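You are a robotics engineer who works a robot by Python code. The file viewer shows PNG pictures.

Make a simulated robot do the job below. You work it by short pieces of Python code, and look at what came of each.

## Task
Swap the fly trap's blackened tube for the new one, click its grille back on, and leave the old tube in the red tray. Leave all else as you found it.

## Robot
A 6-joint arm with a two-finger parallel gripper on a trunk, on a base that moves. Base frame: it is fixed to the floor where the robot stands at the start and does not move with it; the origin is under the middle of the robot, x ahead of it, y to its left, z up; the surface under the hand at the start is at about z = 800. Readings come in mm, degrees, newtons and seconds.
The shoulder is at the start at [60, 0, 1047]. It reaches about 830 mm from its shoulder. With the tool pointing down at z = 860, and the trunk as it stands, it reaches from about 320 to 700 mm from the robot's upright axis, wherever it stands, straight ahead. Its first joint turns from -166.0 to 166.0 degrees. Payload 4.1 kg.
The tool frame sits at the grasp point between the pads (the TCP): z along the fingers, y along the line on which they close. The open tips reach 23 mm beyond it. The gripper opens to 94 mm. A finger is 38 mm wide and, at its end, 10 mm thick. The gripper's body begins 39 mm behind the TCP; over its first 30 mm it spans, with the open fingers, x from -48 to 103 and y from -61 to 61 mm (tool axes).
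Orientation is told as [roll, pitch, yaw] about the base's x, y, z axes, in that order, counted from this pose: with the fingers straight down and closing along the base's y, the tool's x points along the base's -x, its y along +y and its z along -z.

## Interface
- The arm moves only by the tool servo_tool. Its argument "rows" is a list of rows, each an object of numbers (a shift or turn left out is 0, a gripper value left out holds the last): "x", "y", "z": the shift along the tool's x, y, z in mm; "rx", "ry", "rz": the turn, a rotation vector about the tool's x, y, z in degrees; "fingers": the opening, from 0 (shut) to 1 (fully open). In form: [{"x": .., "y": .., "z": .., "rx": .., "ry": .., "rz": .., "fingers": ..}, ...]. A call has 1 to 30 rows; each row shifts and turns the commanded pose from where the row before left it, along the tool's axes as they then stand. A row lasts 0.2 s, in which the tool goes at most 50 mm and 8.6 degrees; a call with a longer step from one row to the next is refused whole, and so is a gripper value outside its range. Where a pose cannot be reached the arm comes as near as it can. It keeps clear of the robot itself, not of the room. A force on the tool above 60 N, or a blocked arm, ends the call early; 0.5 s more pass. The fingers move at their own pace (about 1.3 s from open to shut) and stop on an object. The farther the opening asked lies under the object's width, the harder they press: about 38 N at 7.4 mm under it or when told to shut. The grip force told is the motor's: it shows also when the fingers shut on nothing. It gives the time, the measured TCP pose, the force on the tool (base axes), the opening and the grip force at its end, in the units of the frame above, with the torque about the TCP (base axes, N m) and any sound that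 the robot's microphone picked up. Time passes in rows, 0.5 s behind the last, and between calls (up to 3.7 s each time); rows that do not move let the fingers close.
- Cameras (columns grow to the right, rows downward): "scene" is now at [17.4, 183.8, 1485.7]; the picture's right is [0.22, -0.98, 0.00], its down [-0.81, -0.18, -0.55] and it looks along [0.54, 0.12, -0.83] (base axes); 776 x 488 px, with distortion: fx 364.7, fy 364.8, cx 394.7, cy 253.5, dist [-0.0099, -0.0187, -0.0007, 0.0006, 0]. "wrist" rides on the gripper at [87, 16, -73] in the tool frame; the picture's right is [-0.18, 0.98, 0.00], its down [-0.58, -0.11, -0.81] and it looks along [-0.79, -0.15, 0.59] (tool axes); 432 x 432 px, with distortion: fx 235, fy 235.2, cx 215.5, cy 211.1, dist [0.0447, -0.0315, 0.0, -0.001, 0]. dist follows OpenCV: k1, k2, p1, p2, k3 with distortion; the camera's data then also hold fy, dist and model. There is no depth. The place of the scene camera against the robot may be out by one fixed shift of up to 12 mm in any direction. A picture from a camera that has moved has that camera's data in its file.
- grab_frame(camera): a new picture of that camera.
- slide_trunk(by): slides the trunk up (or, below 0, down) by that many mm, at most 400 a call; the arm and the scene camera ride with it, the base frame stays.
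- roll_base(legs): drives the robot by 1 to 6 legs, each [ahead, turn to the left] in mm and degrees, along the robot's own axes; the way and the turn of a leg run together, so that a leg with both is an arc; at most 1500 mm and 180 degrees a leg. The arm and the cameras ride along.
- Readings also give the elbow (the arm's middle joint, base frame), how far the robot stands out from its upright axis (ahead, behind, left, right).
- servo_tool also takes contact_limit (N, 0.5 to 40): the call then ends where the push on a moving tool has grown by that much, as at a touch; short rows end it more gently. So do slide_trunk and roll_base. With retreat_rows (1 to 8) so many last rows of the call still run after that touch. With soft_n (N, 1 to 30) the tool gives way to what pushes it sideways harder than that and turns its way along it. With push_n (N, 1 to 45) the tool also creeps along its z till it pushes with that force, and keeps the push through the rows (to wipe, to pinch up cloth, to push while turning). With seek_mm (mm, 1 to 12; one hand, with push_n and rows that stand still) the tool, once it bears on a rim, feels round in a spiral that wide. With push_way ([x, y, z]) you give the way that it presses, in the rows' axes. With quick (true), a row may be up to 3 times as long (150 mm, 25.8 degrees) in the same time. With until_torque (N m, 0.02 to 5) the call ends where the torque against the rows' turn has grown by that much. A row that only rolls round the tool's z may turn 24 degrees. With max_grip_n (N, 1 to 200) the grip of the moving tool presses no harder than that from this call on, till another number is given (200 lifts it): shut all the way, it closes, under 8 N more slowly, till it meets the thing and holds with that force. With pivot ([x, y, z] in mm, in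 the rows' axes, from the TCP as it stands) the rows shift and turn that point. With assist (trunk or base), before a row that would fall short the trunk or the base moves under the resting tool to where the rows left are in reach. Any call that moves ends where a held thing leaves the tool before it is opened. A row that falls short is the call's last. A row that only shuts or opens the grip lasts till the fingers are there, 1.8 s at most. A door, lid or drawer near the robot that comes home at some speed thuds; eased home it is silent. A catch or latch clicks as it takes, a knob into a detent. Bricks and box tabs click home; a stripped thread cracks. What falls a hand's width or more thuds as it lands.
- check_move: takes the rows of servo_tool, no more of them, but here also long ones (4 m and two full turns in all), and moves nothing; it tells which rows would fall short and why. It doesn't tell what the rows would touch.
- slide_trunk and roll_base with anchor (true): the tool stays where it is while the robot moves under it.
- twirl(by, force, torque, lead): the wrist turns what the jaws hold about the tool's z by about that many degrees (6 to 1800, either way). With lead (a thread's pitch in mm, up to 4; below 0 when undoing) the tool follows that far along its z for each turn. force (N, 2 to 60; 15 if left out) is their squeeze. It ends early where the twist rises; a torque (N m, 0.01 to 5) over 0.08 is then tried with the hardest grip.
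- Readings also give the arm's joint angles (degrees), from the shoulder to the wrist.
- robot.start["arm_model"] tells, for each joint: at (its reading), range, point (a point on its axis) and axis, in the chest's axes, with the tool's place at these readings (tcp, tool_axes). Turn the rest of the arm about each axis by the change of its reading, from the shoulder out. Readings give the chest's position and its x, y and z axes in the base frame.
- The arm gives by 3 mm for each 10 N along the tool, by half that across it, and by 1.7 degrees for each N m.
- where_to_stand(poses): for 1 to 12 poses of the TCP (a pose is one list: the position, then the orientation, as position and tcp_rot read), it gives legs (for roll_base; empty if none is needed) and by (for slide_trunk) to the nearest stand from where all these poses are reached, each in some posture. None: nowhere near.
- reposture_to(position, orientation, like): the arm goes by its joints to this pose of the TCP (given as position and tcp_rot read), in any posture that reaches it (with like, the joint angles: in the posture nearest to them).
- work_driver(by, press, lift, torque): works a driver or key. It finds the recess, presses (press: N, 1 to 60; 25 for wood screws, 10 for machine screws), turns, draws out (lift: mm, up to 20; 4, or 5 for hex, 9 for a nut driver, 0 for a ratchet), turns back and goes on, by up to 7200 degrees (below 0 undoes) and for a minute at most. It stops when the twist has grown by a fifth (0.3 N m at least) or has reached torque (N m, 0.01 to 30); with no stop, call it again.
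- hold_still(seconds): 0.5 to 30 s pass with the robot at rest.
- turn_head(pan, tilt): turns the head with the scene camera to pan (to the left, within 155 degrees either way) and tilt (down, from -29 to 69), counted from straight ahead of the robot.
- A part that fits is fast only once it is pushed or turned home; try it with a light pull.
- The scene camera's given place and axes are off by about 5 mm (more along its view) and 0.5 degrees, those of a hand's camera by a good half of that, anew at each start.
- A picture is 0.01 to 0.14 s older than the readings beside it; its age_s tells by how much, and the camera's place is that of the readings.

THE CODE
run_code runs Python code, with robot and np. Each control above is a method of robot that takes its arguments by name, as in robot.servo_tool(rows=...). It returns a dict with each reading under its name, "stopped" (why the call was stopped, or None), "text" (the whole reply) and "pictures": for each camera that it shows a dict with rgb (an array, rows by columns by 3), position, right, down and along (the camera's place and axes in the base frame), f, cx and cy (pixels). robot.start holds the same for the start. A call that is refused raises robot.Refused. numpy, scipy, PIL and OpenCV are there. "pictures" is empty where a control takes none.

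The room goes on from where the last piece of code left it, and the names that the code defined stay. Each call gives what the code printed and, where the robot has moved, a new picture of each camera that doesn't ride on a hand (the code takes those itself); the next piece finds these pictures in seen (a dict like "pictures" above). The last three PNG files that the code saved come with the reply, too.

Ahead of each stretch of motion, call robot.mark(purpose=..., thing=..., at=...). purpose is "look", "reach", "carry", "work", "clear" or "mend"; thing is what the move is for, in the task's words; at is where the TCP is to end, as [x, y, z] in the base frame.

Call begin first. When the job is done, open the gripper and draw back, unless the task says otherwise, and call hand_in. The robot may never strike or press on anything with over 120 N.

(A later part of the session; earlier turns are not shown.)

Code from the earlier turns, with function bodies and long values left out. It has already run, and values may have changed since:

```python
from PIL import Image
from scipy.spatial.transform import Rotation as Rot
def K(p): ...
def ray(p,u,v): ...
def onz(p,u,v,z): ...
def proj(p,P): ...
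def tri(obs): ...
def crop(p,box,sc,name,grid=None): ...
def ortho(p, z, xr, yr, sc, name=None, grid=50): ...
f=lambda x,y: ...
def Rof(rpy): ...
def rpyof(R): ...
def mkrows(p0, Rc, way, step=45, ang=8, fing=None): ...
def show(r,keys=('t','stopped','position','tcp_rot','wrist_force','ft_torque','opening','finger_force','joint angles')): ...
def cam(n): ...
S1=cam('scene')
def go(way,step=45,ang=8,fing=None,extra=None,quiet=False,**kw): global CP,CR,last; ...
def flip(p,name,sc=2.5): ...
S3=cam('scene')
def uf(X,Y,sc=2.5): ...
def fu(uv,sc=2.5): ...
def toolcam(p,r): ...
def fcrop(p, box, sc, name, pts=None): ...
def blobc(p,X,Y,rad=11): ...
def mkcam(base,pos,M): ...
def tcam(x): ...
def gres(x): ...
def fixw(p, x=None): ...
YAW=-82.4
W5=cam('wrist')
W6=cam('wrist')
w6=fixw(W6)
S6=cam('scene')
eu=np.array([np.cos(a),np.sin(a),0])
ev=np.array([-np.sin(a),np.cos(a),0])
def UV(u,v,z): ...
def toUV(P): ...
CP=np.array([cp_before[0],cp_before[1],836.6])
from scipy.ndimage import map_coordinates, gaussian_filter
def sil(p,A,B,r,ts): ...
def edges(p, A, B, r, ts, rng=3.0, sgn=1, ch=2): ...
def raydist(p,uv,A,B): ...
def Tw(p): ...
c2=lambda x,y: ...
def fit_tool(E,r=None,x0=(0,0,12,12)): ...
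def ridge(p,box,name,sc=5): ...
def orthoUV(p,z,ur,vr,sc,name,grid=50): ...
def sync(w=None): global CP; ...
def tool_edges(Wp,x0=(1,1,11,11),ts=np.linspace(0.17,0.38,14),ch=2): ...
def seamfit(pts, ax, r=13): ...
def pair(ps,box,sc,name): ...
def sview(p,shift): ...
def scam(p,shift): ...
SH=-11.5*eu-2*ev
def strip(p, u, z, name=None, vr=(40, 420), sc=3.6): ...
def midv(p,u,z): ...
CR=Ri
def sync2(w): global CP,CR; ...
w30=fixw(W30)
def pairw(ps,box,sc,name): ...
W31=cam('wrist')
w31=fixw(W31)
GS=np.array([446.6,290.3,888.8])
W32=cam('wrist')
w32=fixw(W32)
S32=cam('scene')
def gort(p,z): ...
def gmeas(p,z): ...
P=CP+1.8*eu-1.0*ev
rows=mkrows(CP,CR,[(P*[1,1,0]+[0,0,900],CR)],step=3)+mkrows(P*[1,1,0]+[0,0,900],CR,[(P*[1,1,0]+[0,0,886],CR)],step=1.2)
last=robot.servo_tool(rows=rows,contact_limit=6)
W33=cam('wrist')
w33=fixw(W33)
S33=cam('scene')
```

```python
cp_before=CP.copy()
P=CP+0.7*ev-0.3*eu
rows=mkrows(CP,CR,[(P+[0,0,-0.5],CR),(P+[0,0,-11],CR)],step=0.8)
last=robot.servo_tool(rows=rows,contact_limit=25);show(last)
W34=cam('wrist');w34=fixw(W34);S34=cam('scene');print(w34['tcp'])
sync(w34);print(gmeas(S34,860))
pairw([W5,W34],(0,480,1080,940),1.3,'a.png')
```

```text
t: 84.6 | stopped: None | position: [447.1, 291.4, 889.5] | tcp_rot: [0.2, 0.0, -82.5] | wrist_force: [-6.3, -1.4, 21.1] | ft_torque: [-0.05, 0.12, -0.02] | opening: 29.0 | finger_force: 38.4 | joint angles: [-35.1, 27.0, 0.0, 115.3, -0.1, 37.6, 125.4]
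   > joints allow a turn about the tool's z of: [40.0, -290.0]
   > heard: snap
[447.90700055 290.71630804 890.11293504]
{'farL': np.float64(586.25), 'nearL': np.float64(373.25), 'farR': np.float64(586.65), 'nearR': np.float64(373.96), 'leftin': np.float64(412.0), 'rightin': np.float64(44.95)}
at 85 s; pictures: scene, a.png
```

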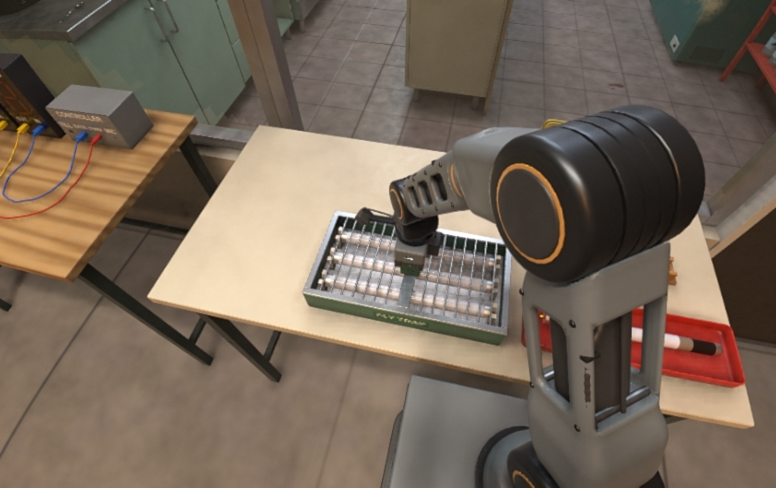

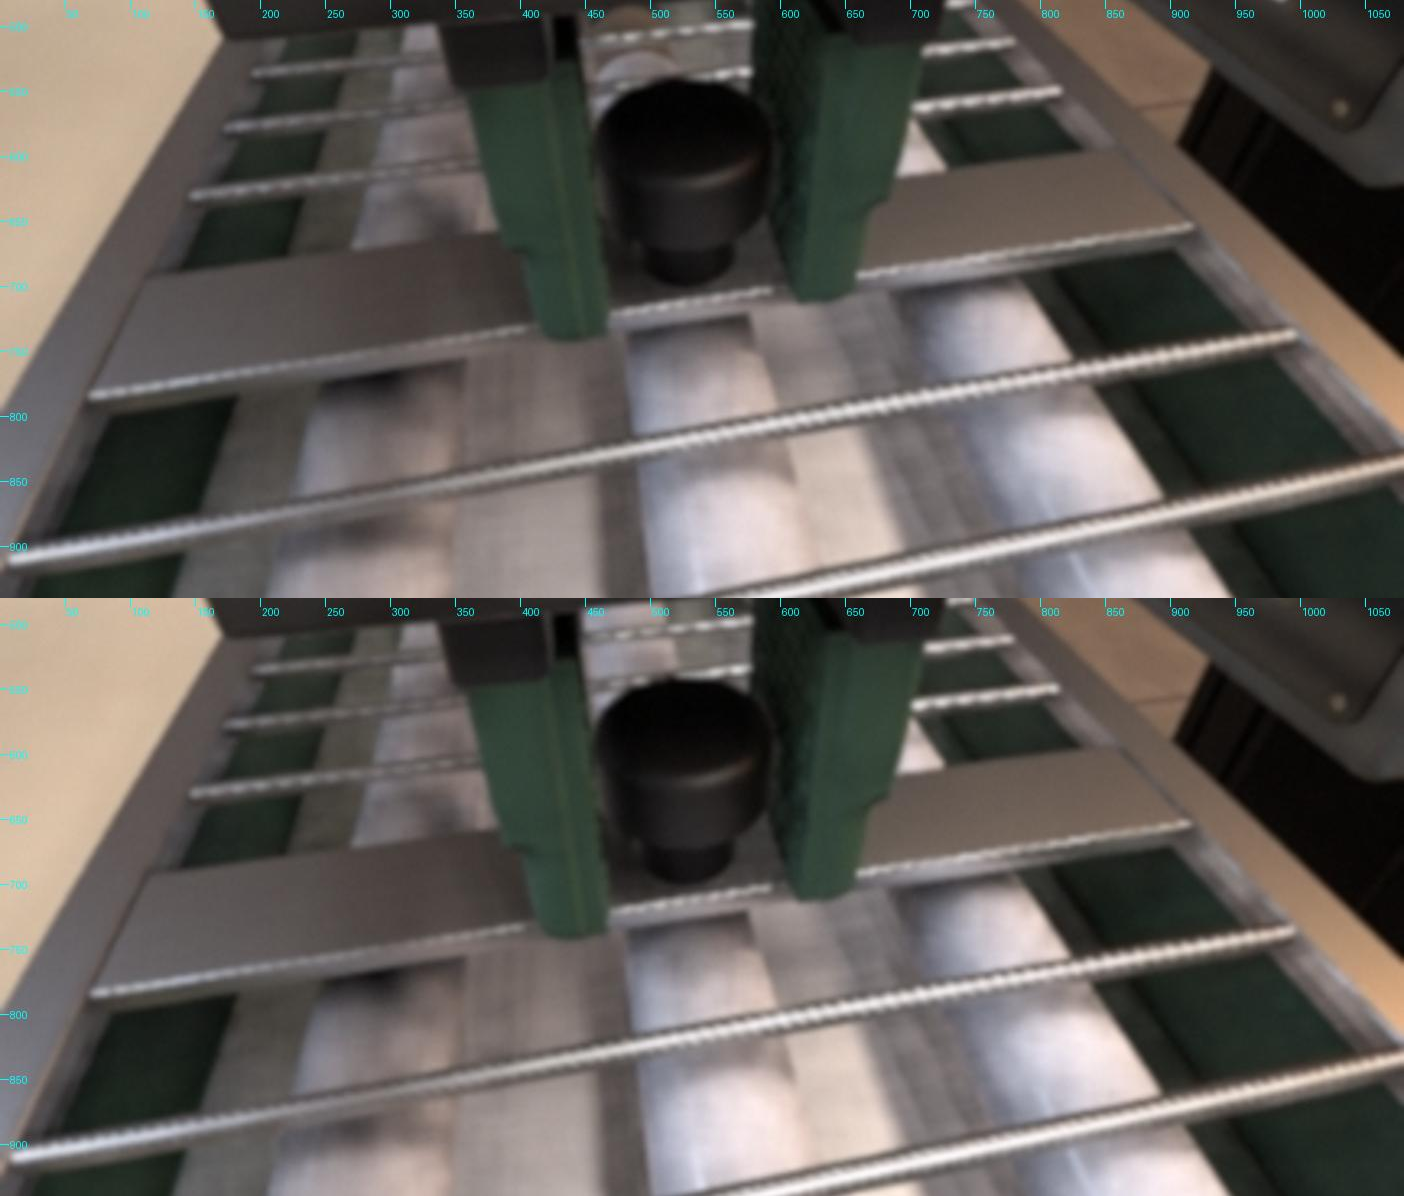

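```python
def mforce(r):
    for k in r:
        if 'mean' in k: return np.array(r[k])
    return np.array(r['wrist_force'])
go([(CP+[0,0,9]-0.5*eu,CR)],step=1.8,extra=[dict()]*2)
for i in range(4):
    fz=mforce(last)[2]
    if fz<-6.0 or 'pop' in last['text']: break
    go([(CP+[0,0,min(2.0,max(0.4,(fz+6.6)/3.5))],CR)],step=0.7,extra=[dict()]*2)
```

```text
t: 86.7 | stopped: None | position: [447.1, 291.4, 889.5] | tcp_rot: [0.2, -0.1, -82.5] | wrist_force: [0.3, -0.5, -2.7] | ft_torque: [0.03, -0.06, 0.01] | opening: 29.0 | finger_force: 38.4 | joint angles: [-35.2, 26.7, 0.0, 115.7, -0.2, 37.6, 125.6]
   > mean force: [0.18, -0.53, -3.2]
   > joints allow a turn about the tool's z of: [40.0, -290.0]
   meas-cmd [ 0.1  0.4 -9.3] [ 0.2 -0.1 -0.1]
t: 87.6 | stopped: None | position: [447.1, 291.4, 889.5] | tcp_rot: [0.2, -0.1, -82.5] | wrist_force: [-0.2, -0.4, -6.4] | ft_torque: [0.04, -0.02, -0.03] | opening: 29.0 | finger_force: 38.2 | joint angles: [-35.2, 26.6, 0.0, 115.7, -0.3, 37.6, 125.6]
   > mean force: [0.03, -0.78, -5.47]
   > joints allow a turn about the tool's z of: [40.0, -290.0]
   meas-cmd [  0.1   0.4 -10.3] [ 0.2 -0.1 -0.1]
t: 88.3 | stopped: None | position: [447.1, 291.4, 889.5] | tcp_rot: [0.2, -0.1, -82.5] | wrist_force: [-0.9, -1.0, -6.0] | ft_torque: [0.0, -0.07, -0.01] | opening: 29.0 | finger_force: 38.4 | joint angles: [-35.2, 26.7, 0.0, 115.7, -0.3, 37.6, 125.6]
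   > mean force: [-0.69, -0.85, -6.63]
   > joints allow a turn about the tool's z of: [40.0, -290.0]
   meas-cmd [  0.1   0.4 -10.7] [ 0.2 -0.1 -0.1]
at 88 s; pictures: scene
```

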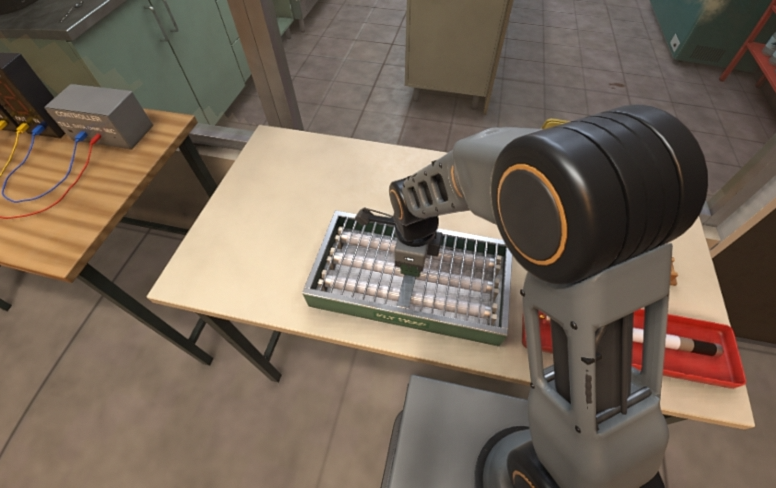

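```python
robot.mark(purpose='clear',thing='grille',at=UV(520,190,1010).tolist())
go([(CP+[0,0,-2.0],CR)],fing=0.7,extra=[dict(fingers=0.7)]*3)
sync()
go([(CP+[0,0,45],CR),(UV(520,190,1010),CR)],step=30,fing=1.0)
WF=cam('wrist');SF=cam('scene');print(gmeas(SF,860),gmeas(S1,860))
crop(SF,(280,170,776,410),3,'a.png',20)
Image.fromarray(np.vstack([gort(S1,860),gort(SF,860)])).save('b.png')
flip(WF,'c.png',2.2)
```

```text
t: 89.3 | stopped: None | position: [447.4, 292.2, 887.8] | tcp_rot: [0.3, -0.1, -82.5] | wrist_force: [0.2, 0.5, 0.0] | ft_torque: [0.0, 0.02, -0.02] | opening: 66.2 | finger_force: 0.1 | joint angles: [-35.2, 26.9, 0.0, 115.6, -0.3, 37.5, 125.6]
   > mean force: [-0.29, -0.16, 0.77]
   > joints allow a turn about the tool's z of: [40.0, -290.0]
   meas-cmd [  0.4   1.2 -10.4] [ 0.3 -0.1 -0.1]
t: 90.8 | stopped: None | position: [488.3, 255.8, 1010.1] | tcp_rot: [0.3, 0.0, -82.5] | wrist_force: [0.7, 1.0, 0.0] | ft_torque: [-0.04, 0.03, -0.03] | opening: 94.2 | finger_force: 0.2 | joint angles: [-27.7, 14.8, 0.0, 108.2, -0.1, 56.9, 117.9]
   > joints allow a turn about the tool's z of: [50.0, -290.0]
   meas-cmd [-2.  -1.3  0.1] [ 0.3  0.  -0.1]
{'farL': np.float64(585.68), 'nearL': np.float64(372.34), 'farR': np.float64(586.36), 'nearR': np.float64(373.03), 'leftin': np.float64(412.03), 'rightin': np.float64(44.63)} {'farL': np.float64(586.03), 'nearL': np.float64(372.97), 'farR': np.float64(586.64), 'nearR': np.float64(373.67), 'leftin': np.float64(411.66), 'rightin': np.float64(44.31)}
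at 91 s; pictures: scene, a.png, b.png, c.png
```

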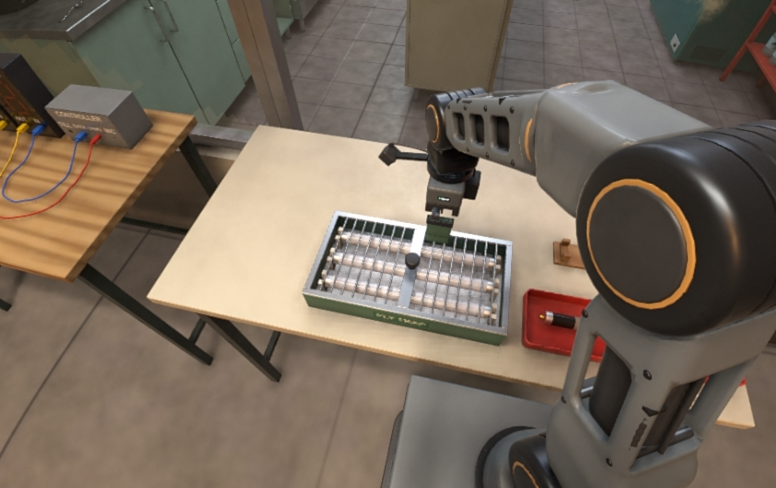

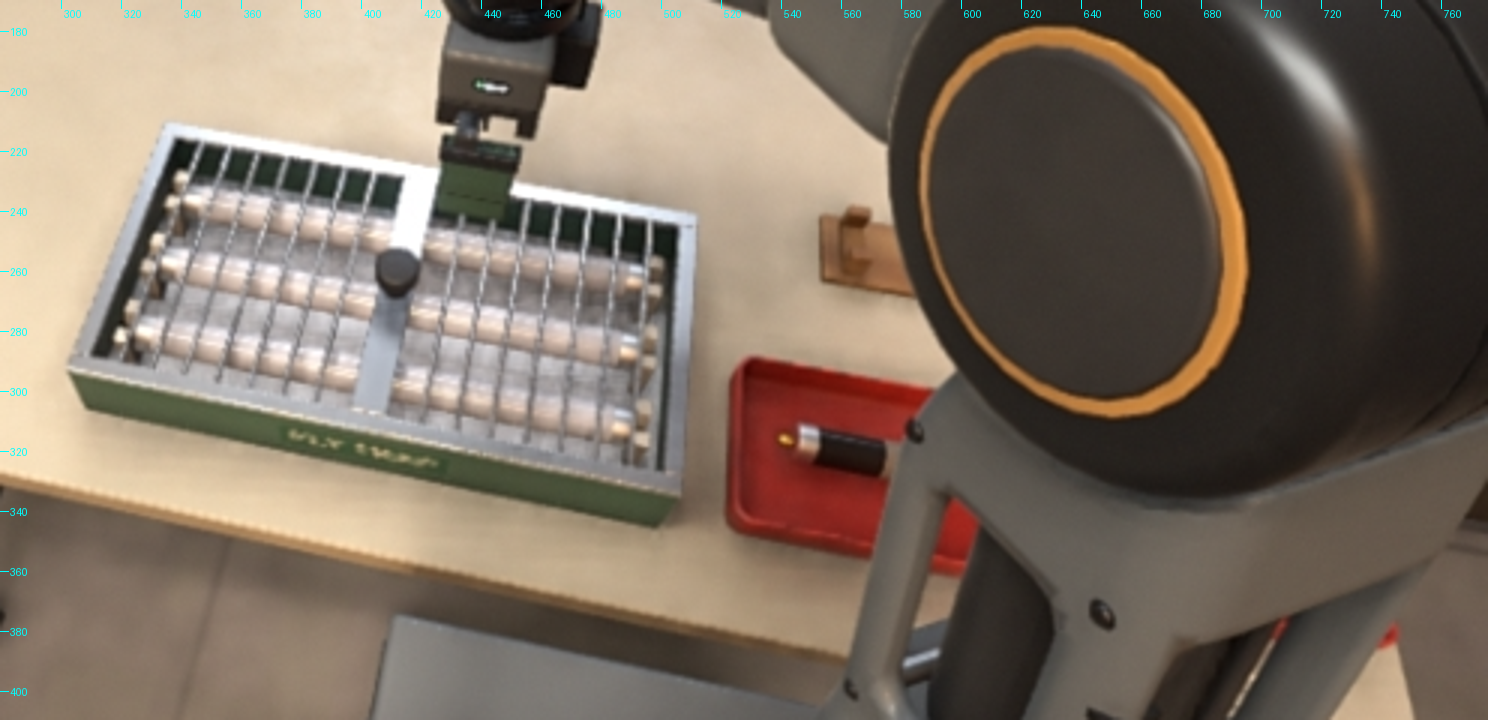

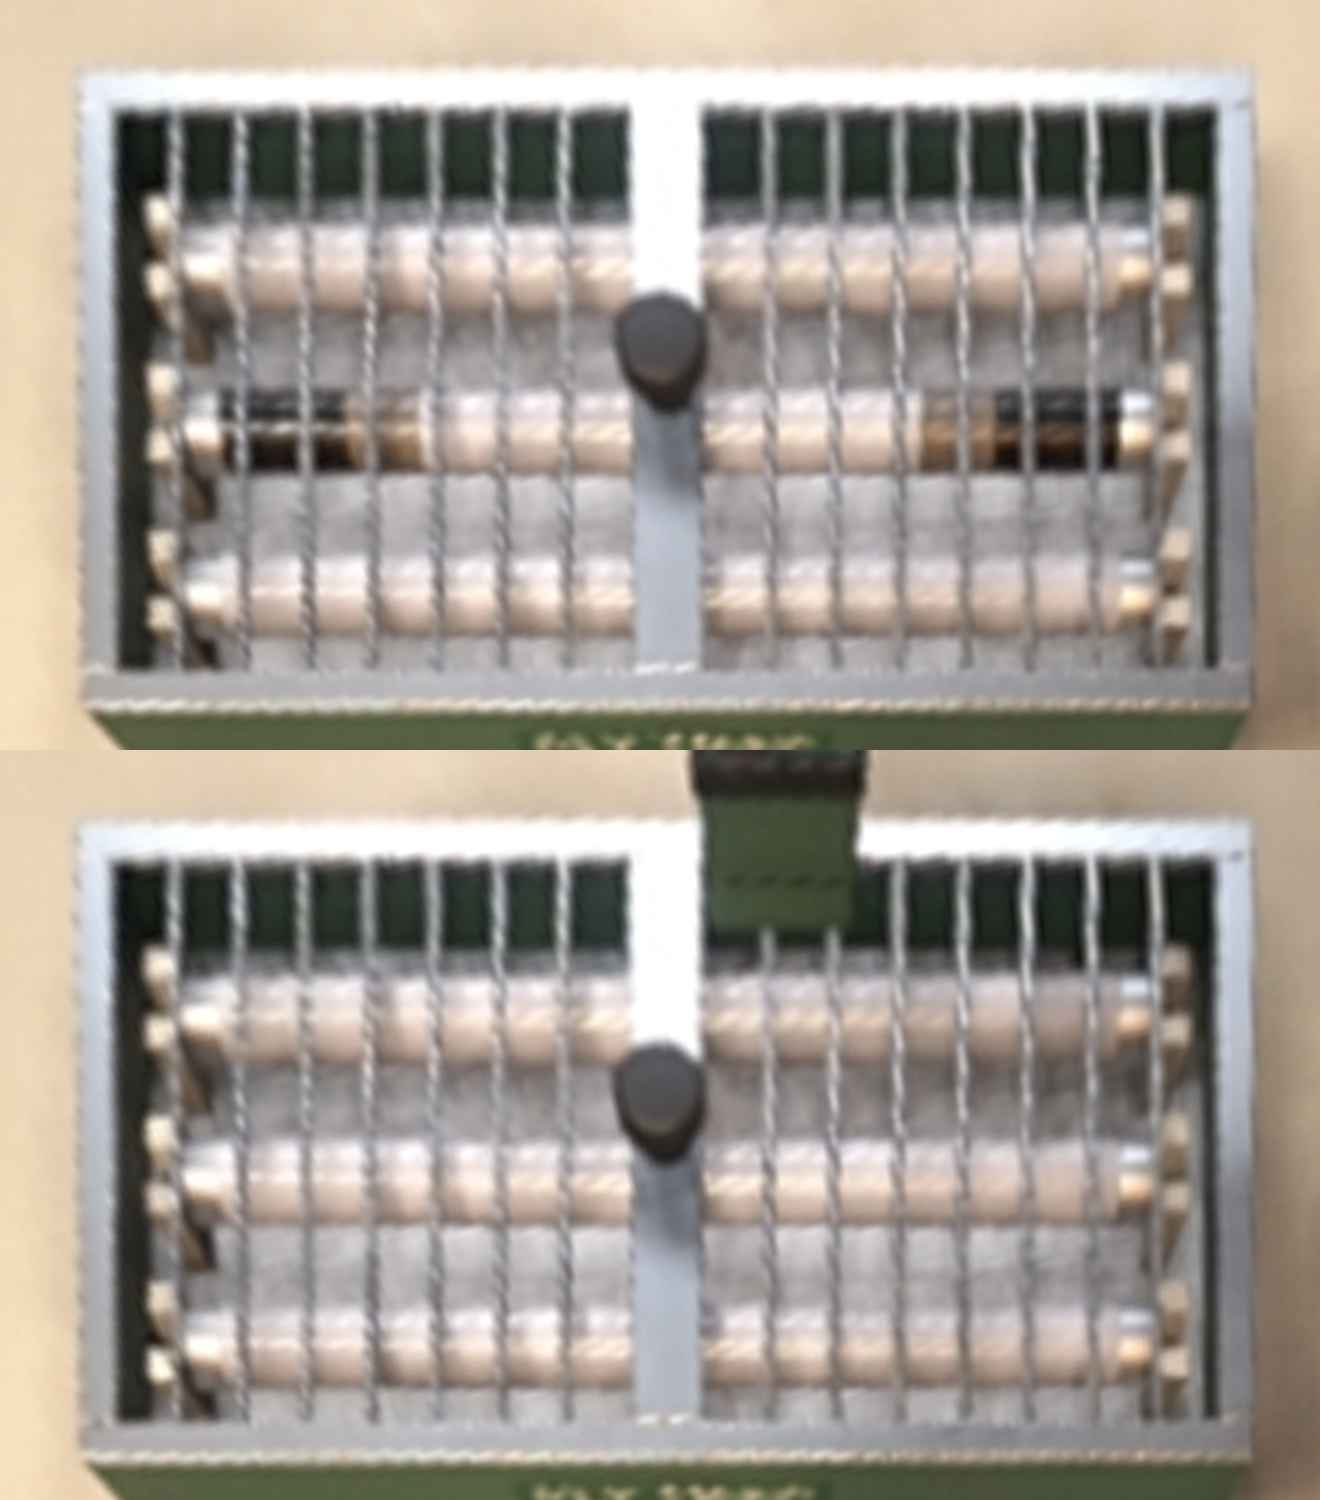

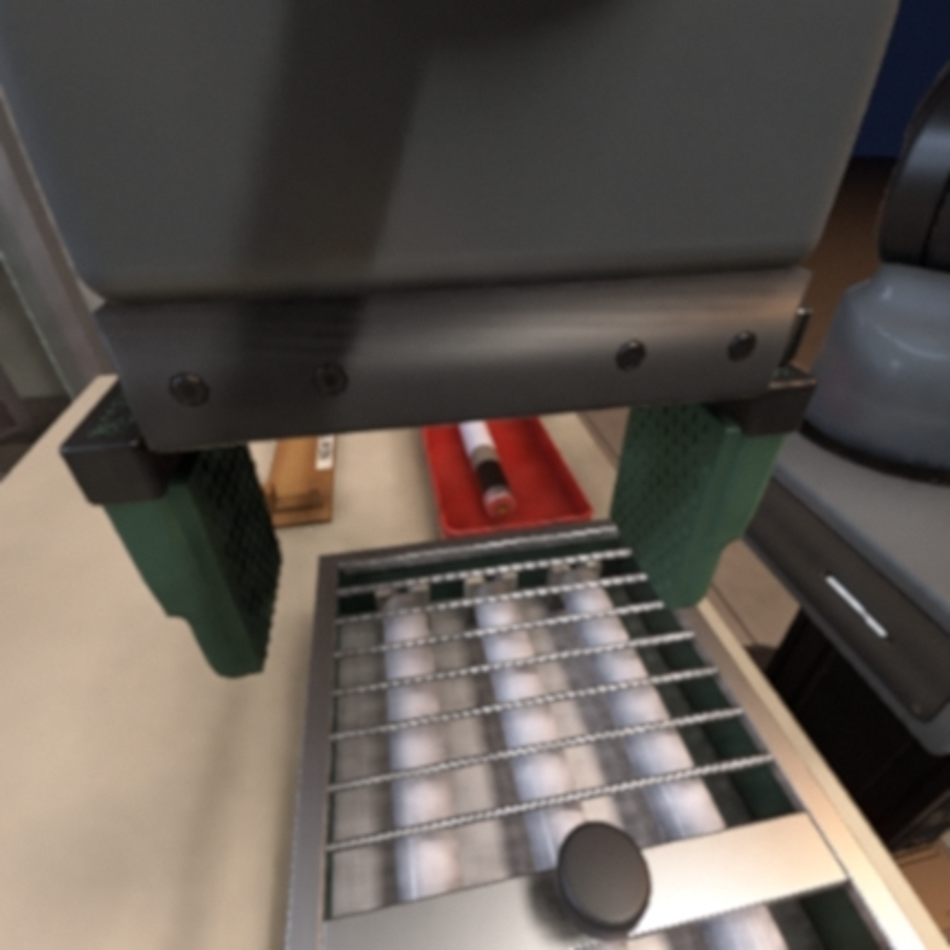

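Request:
hand_in()

```text
Handed in.
```

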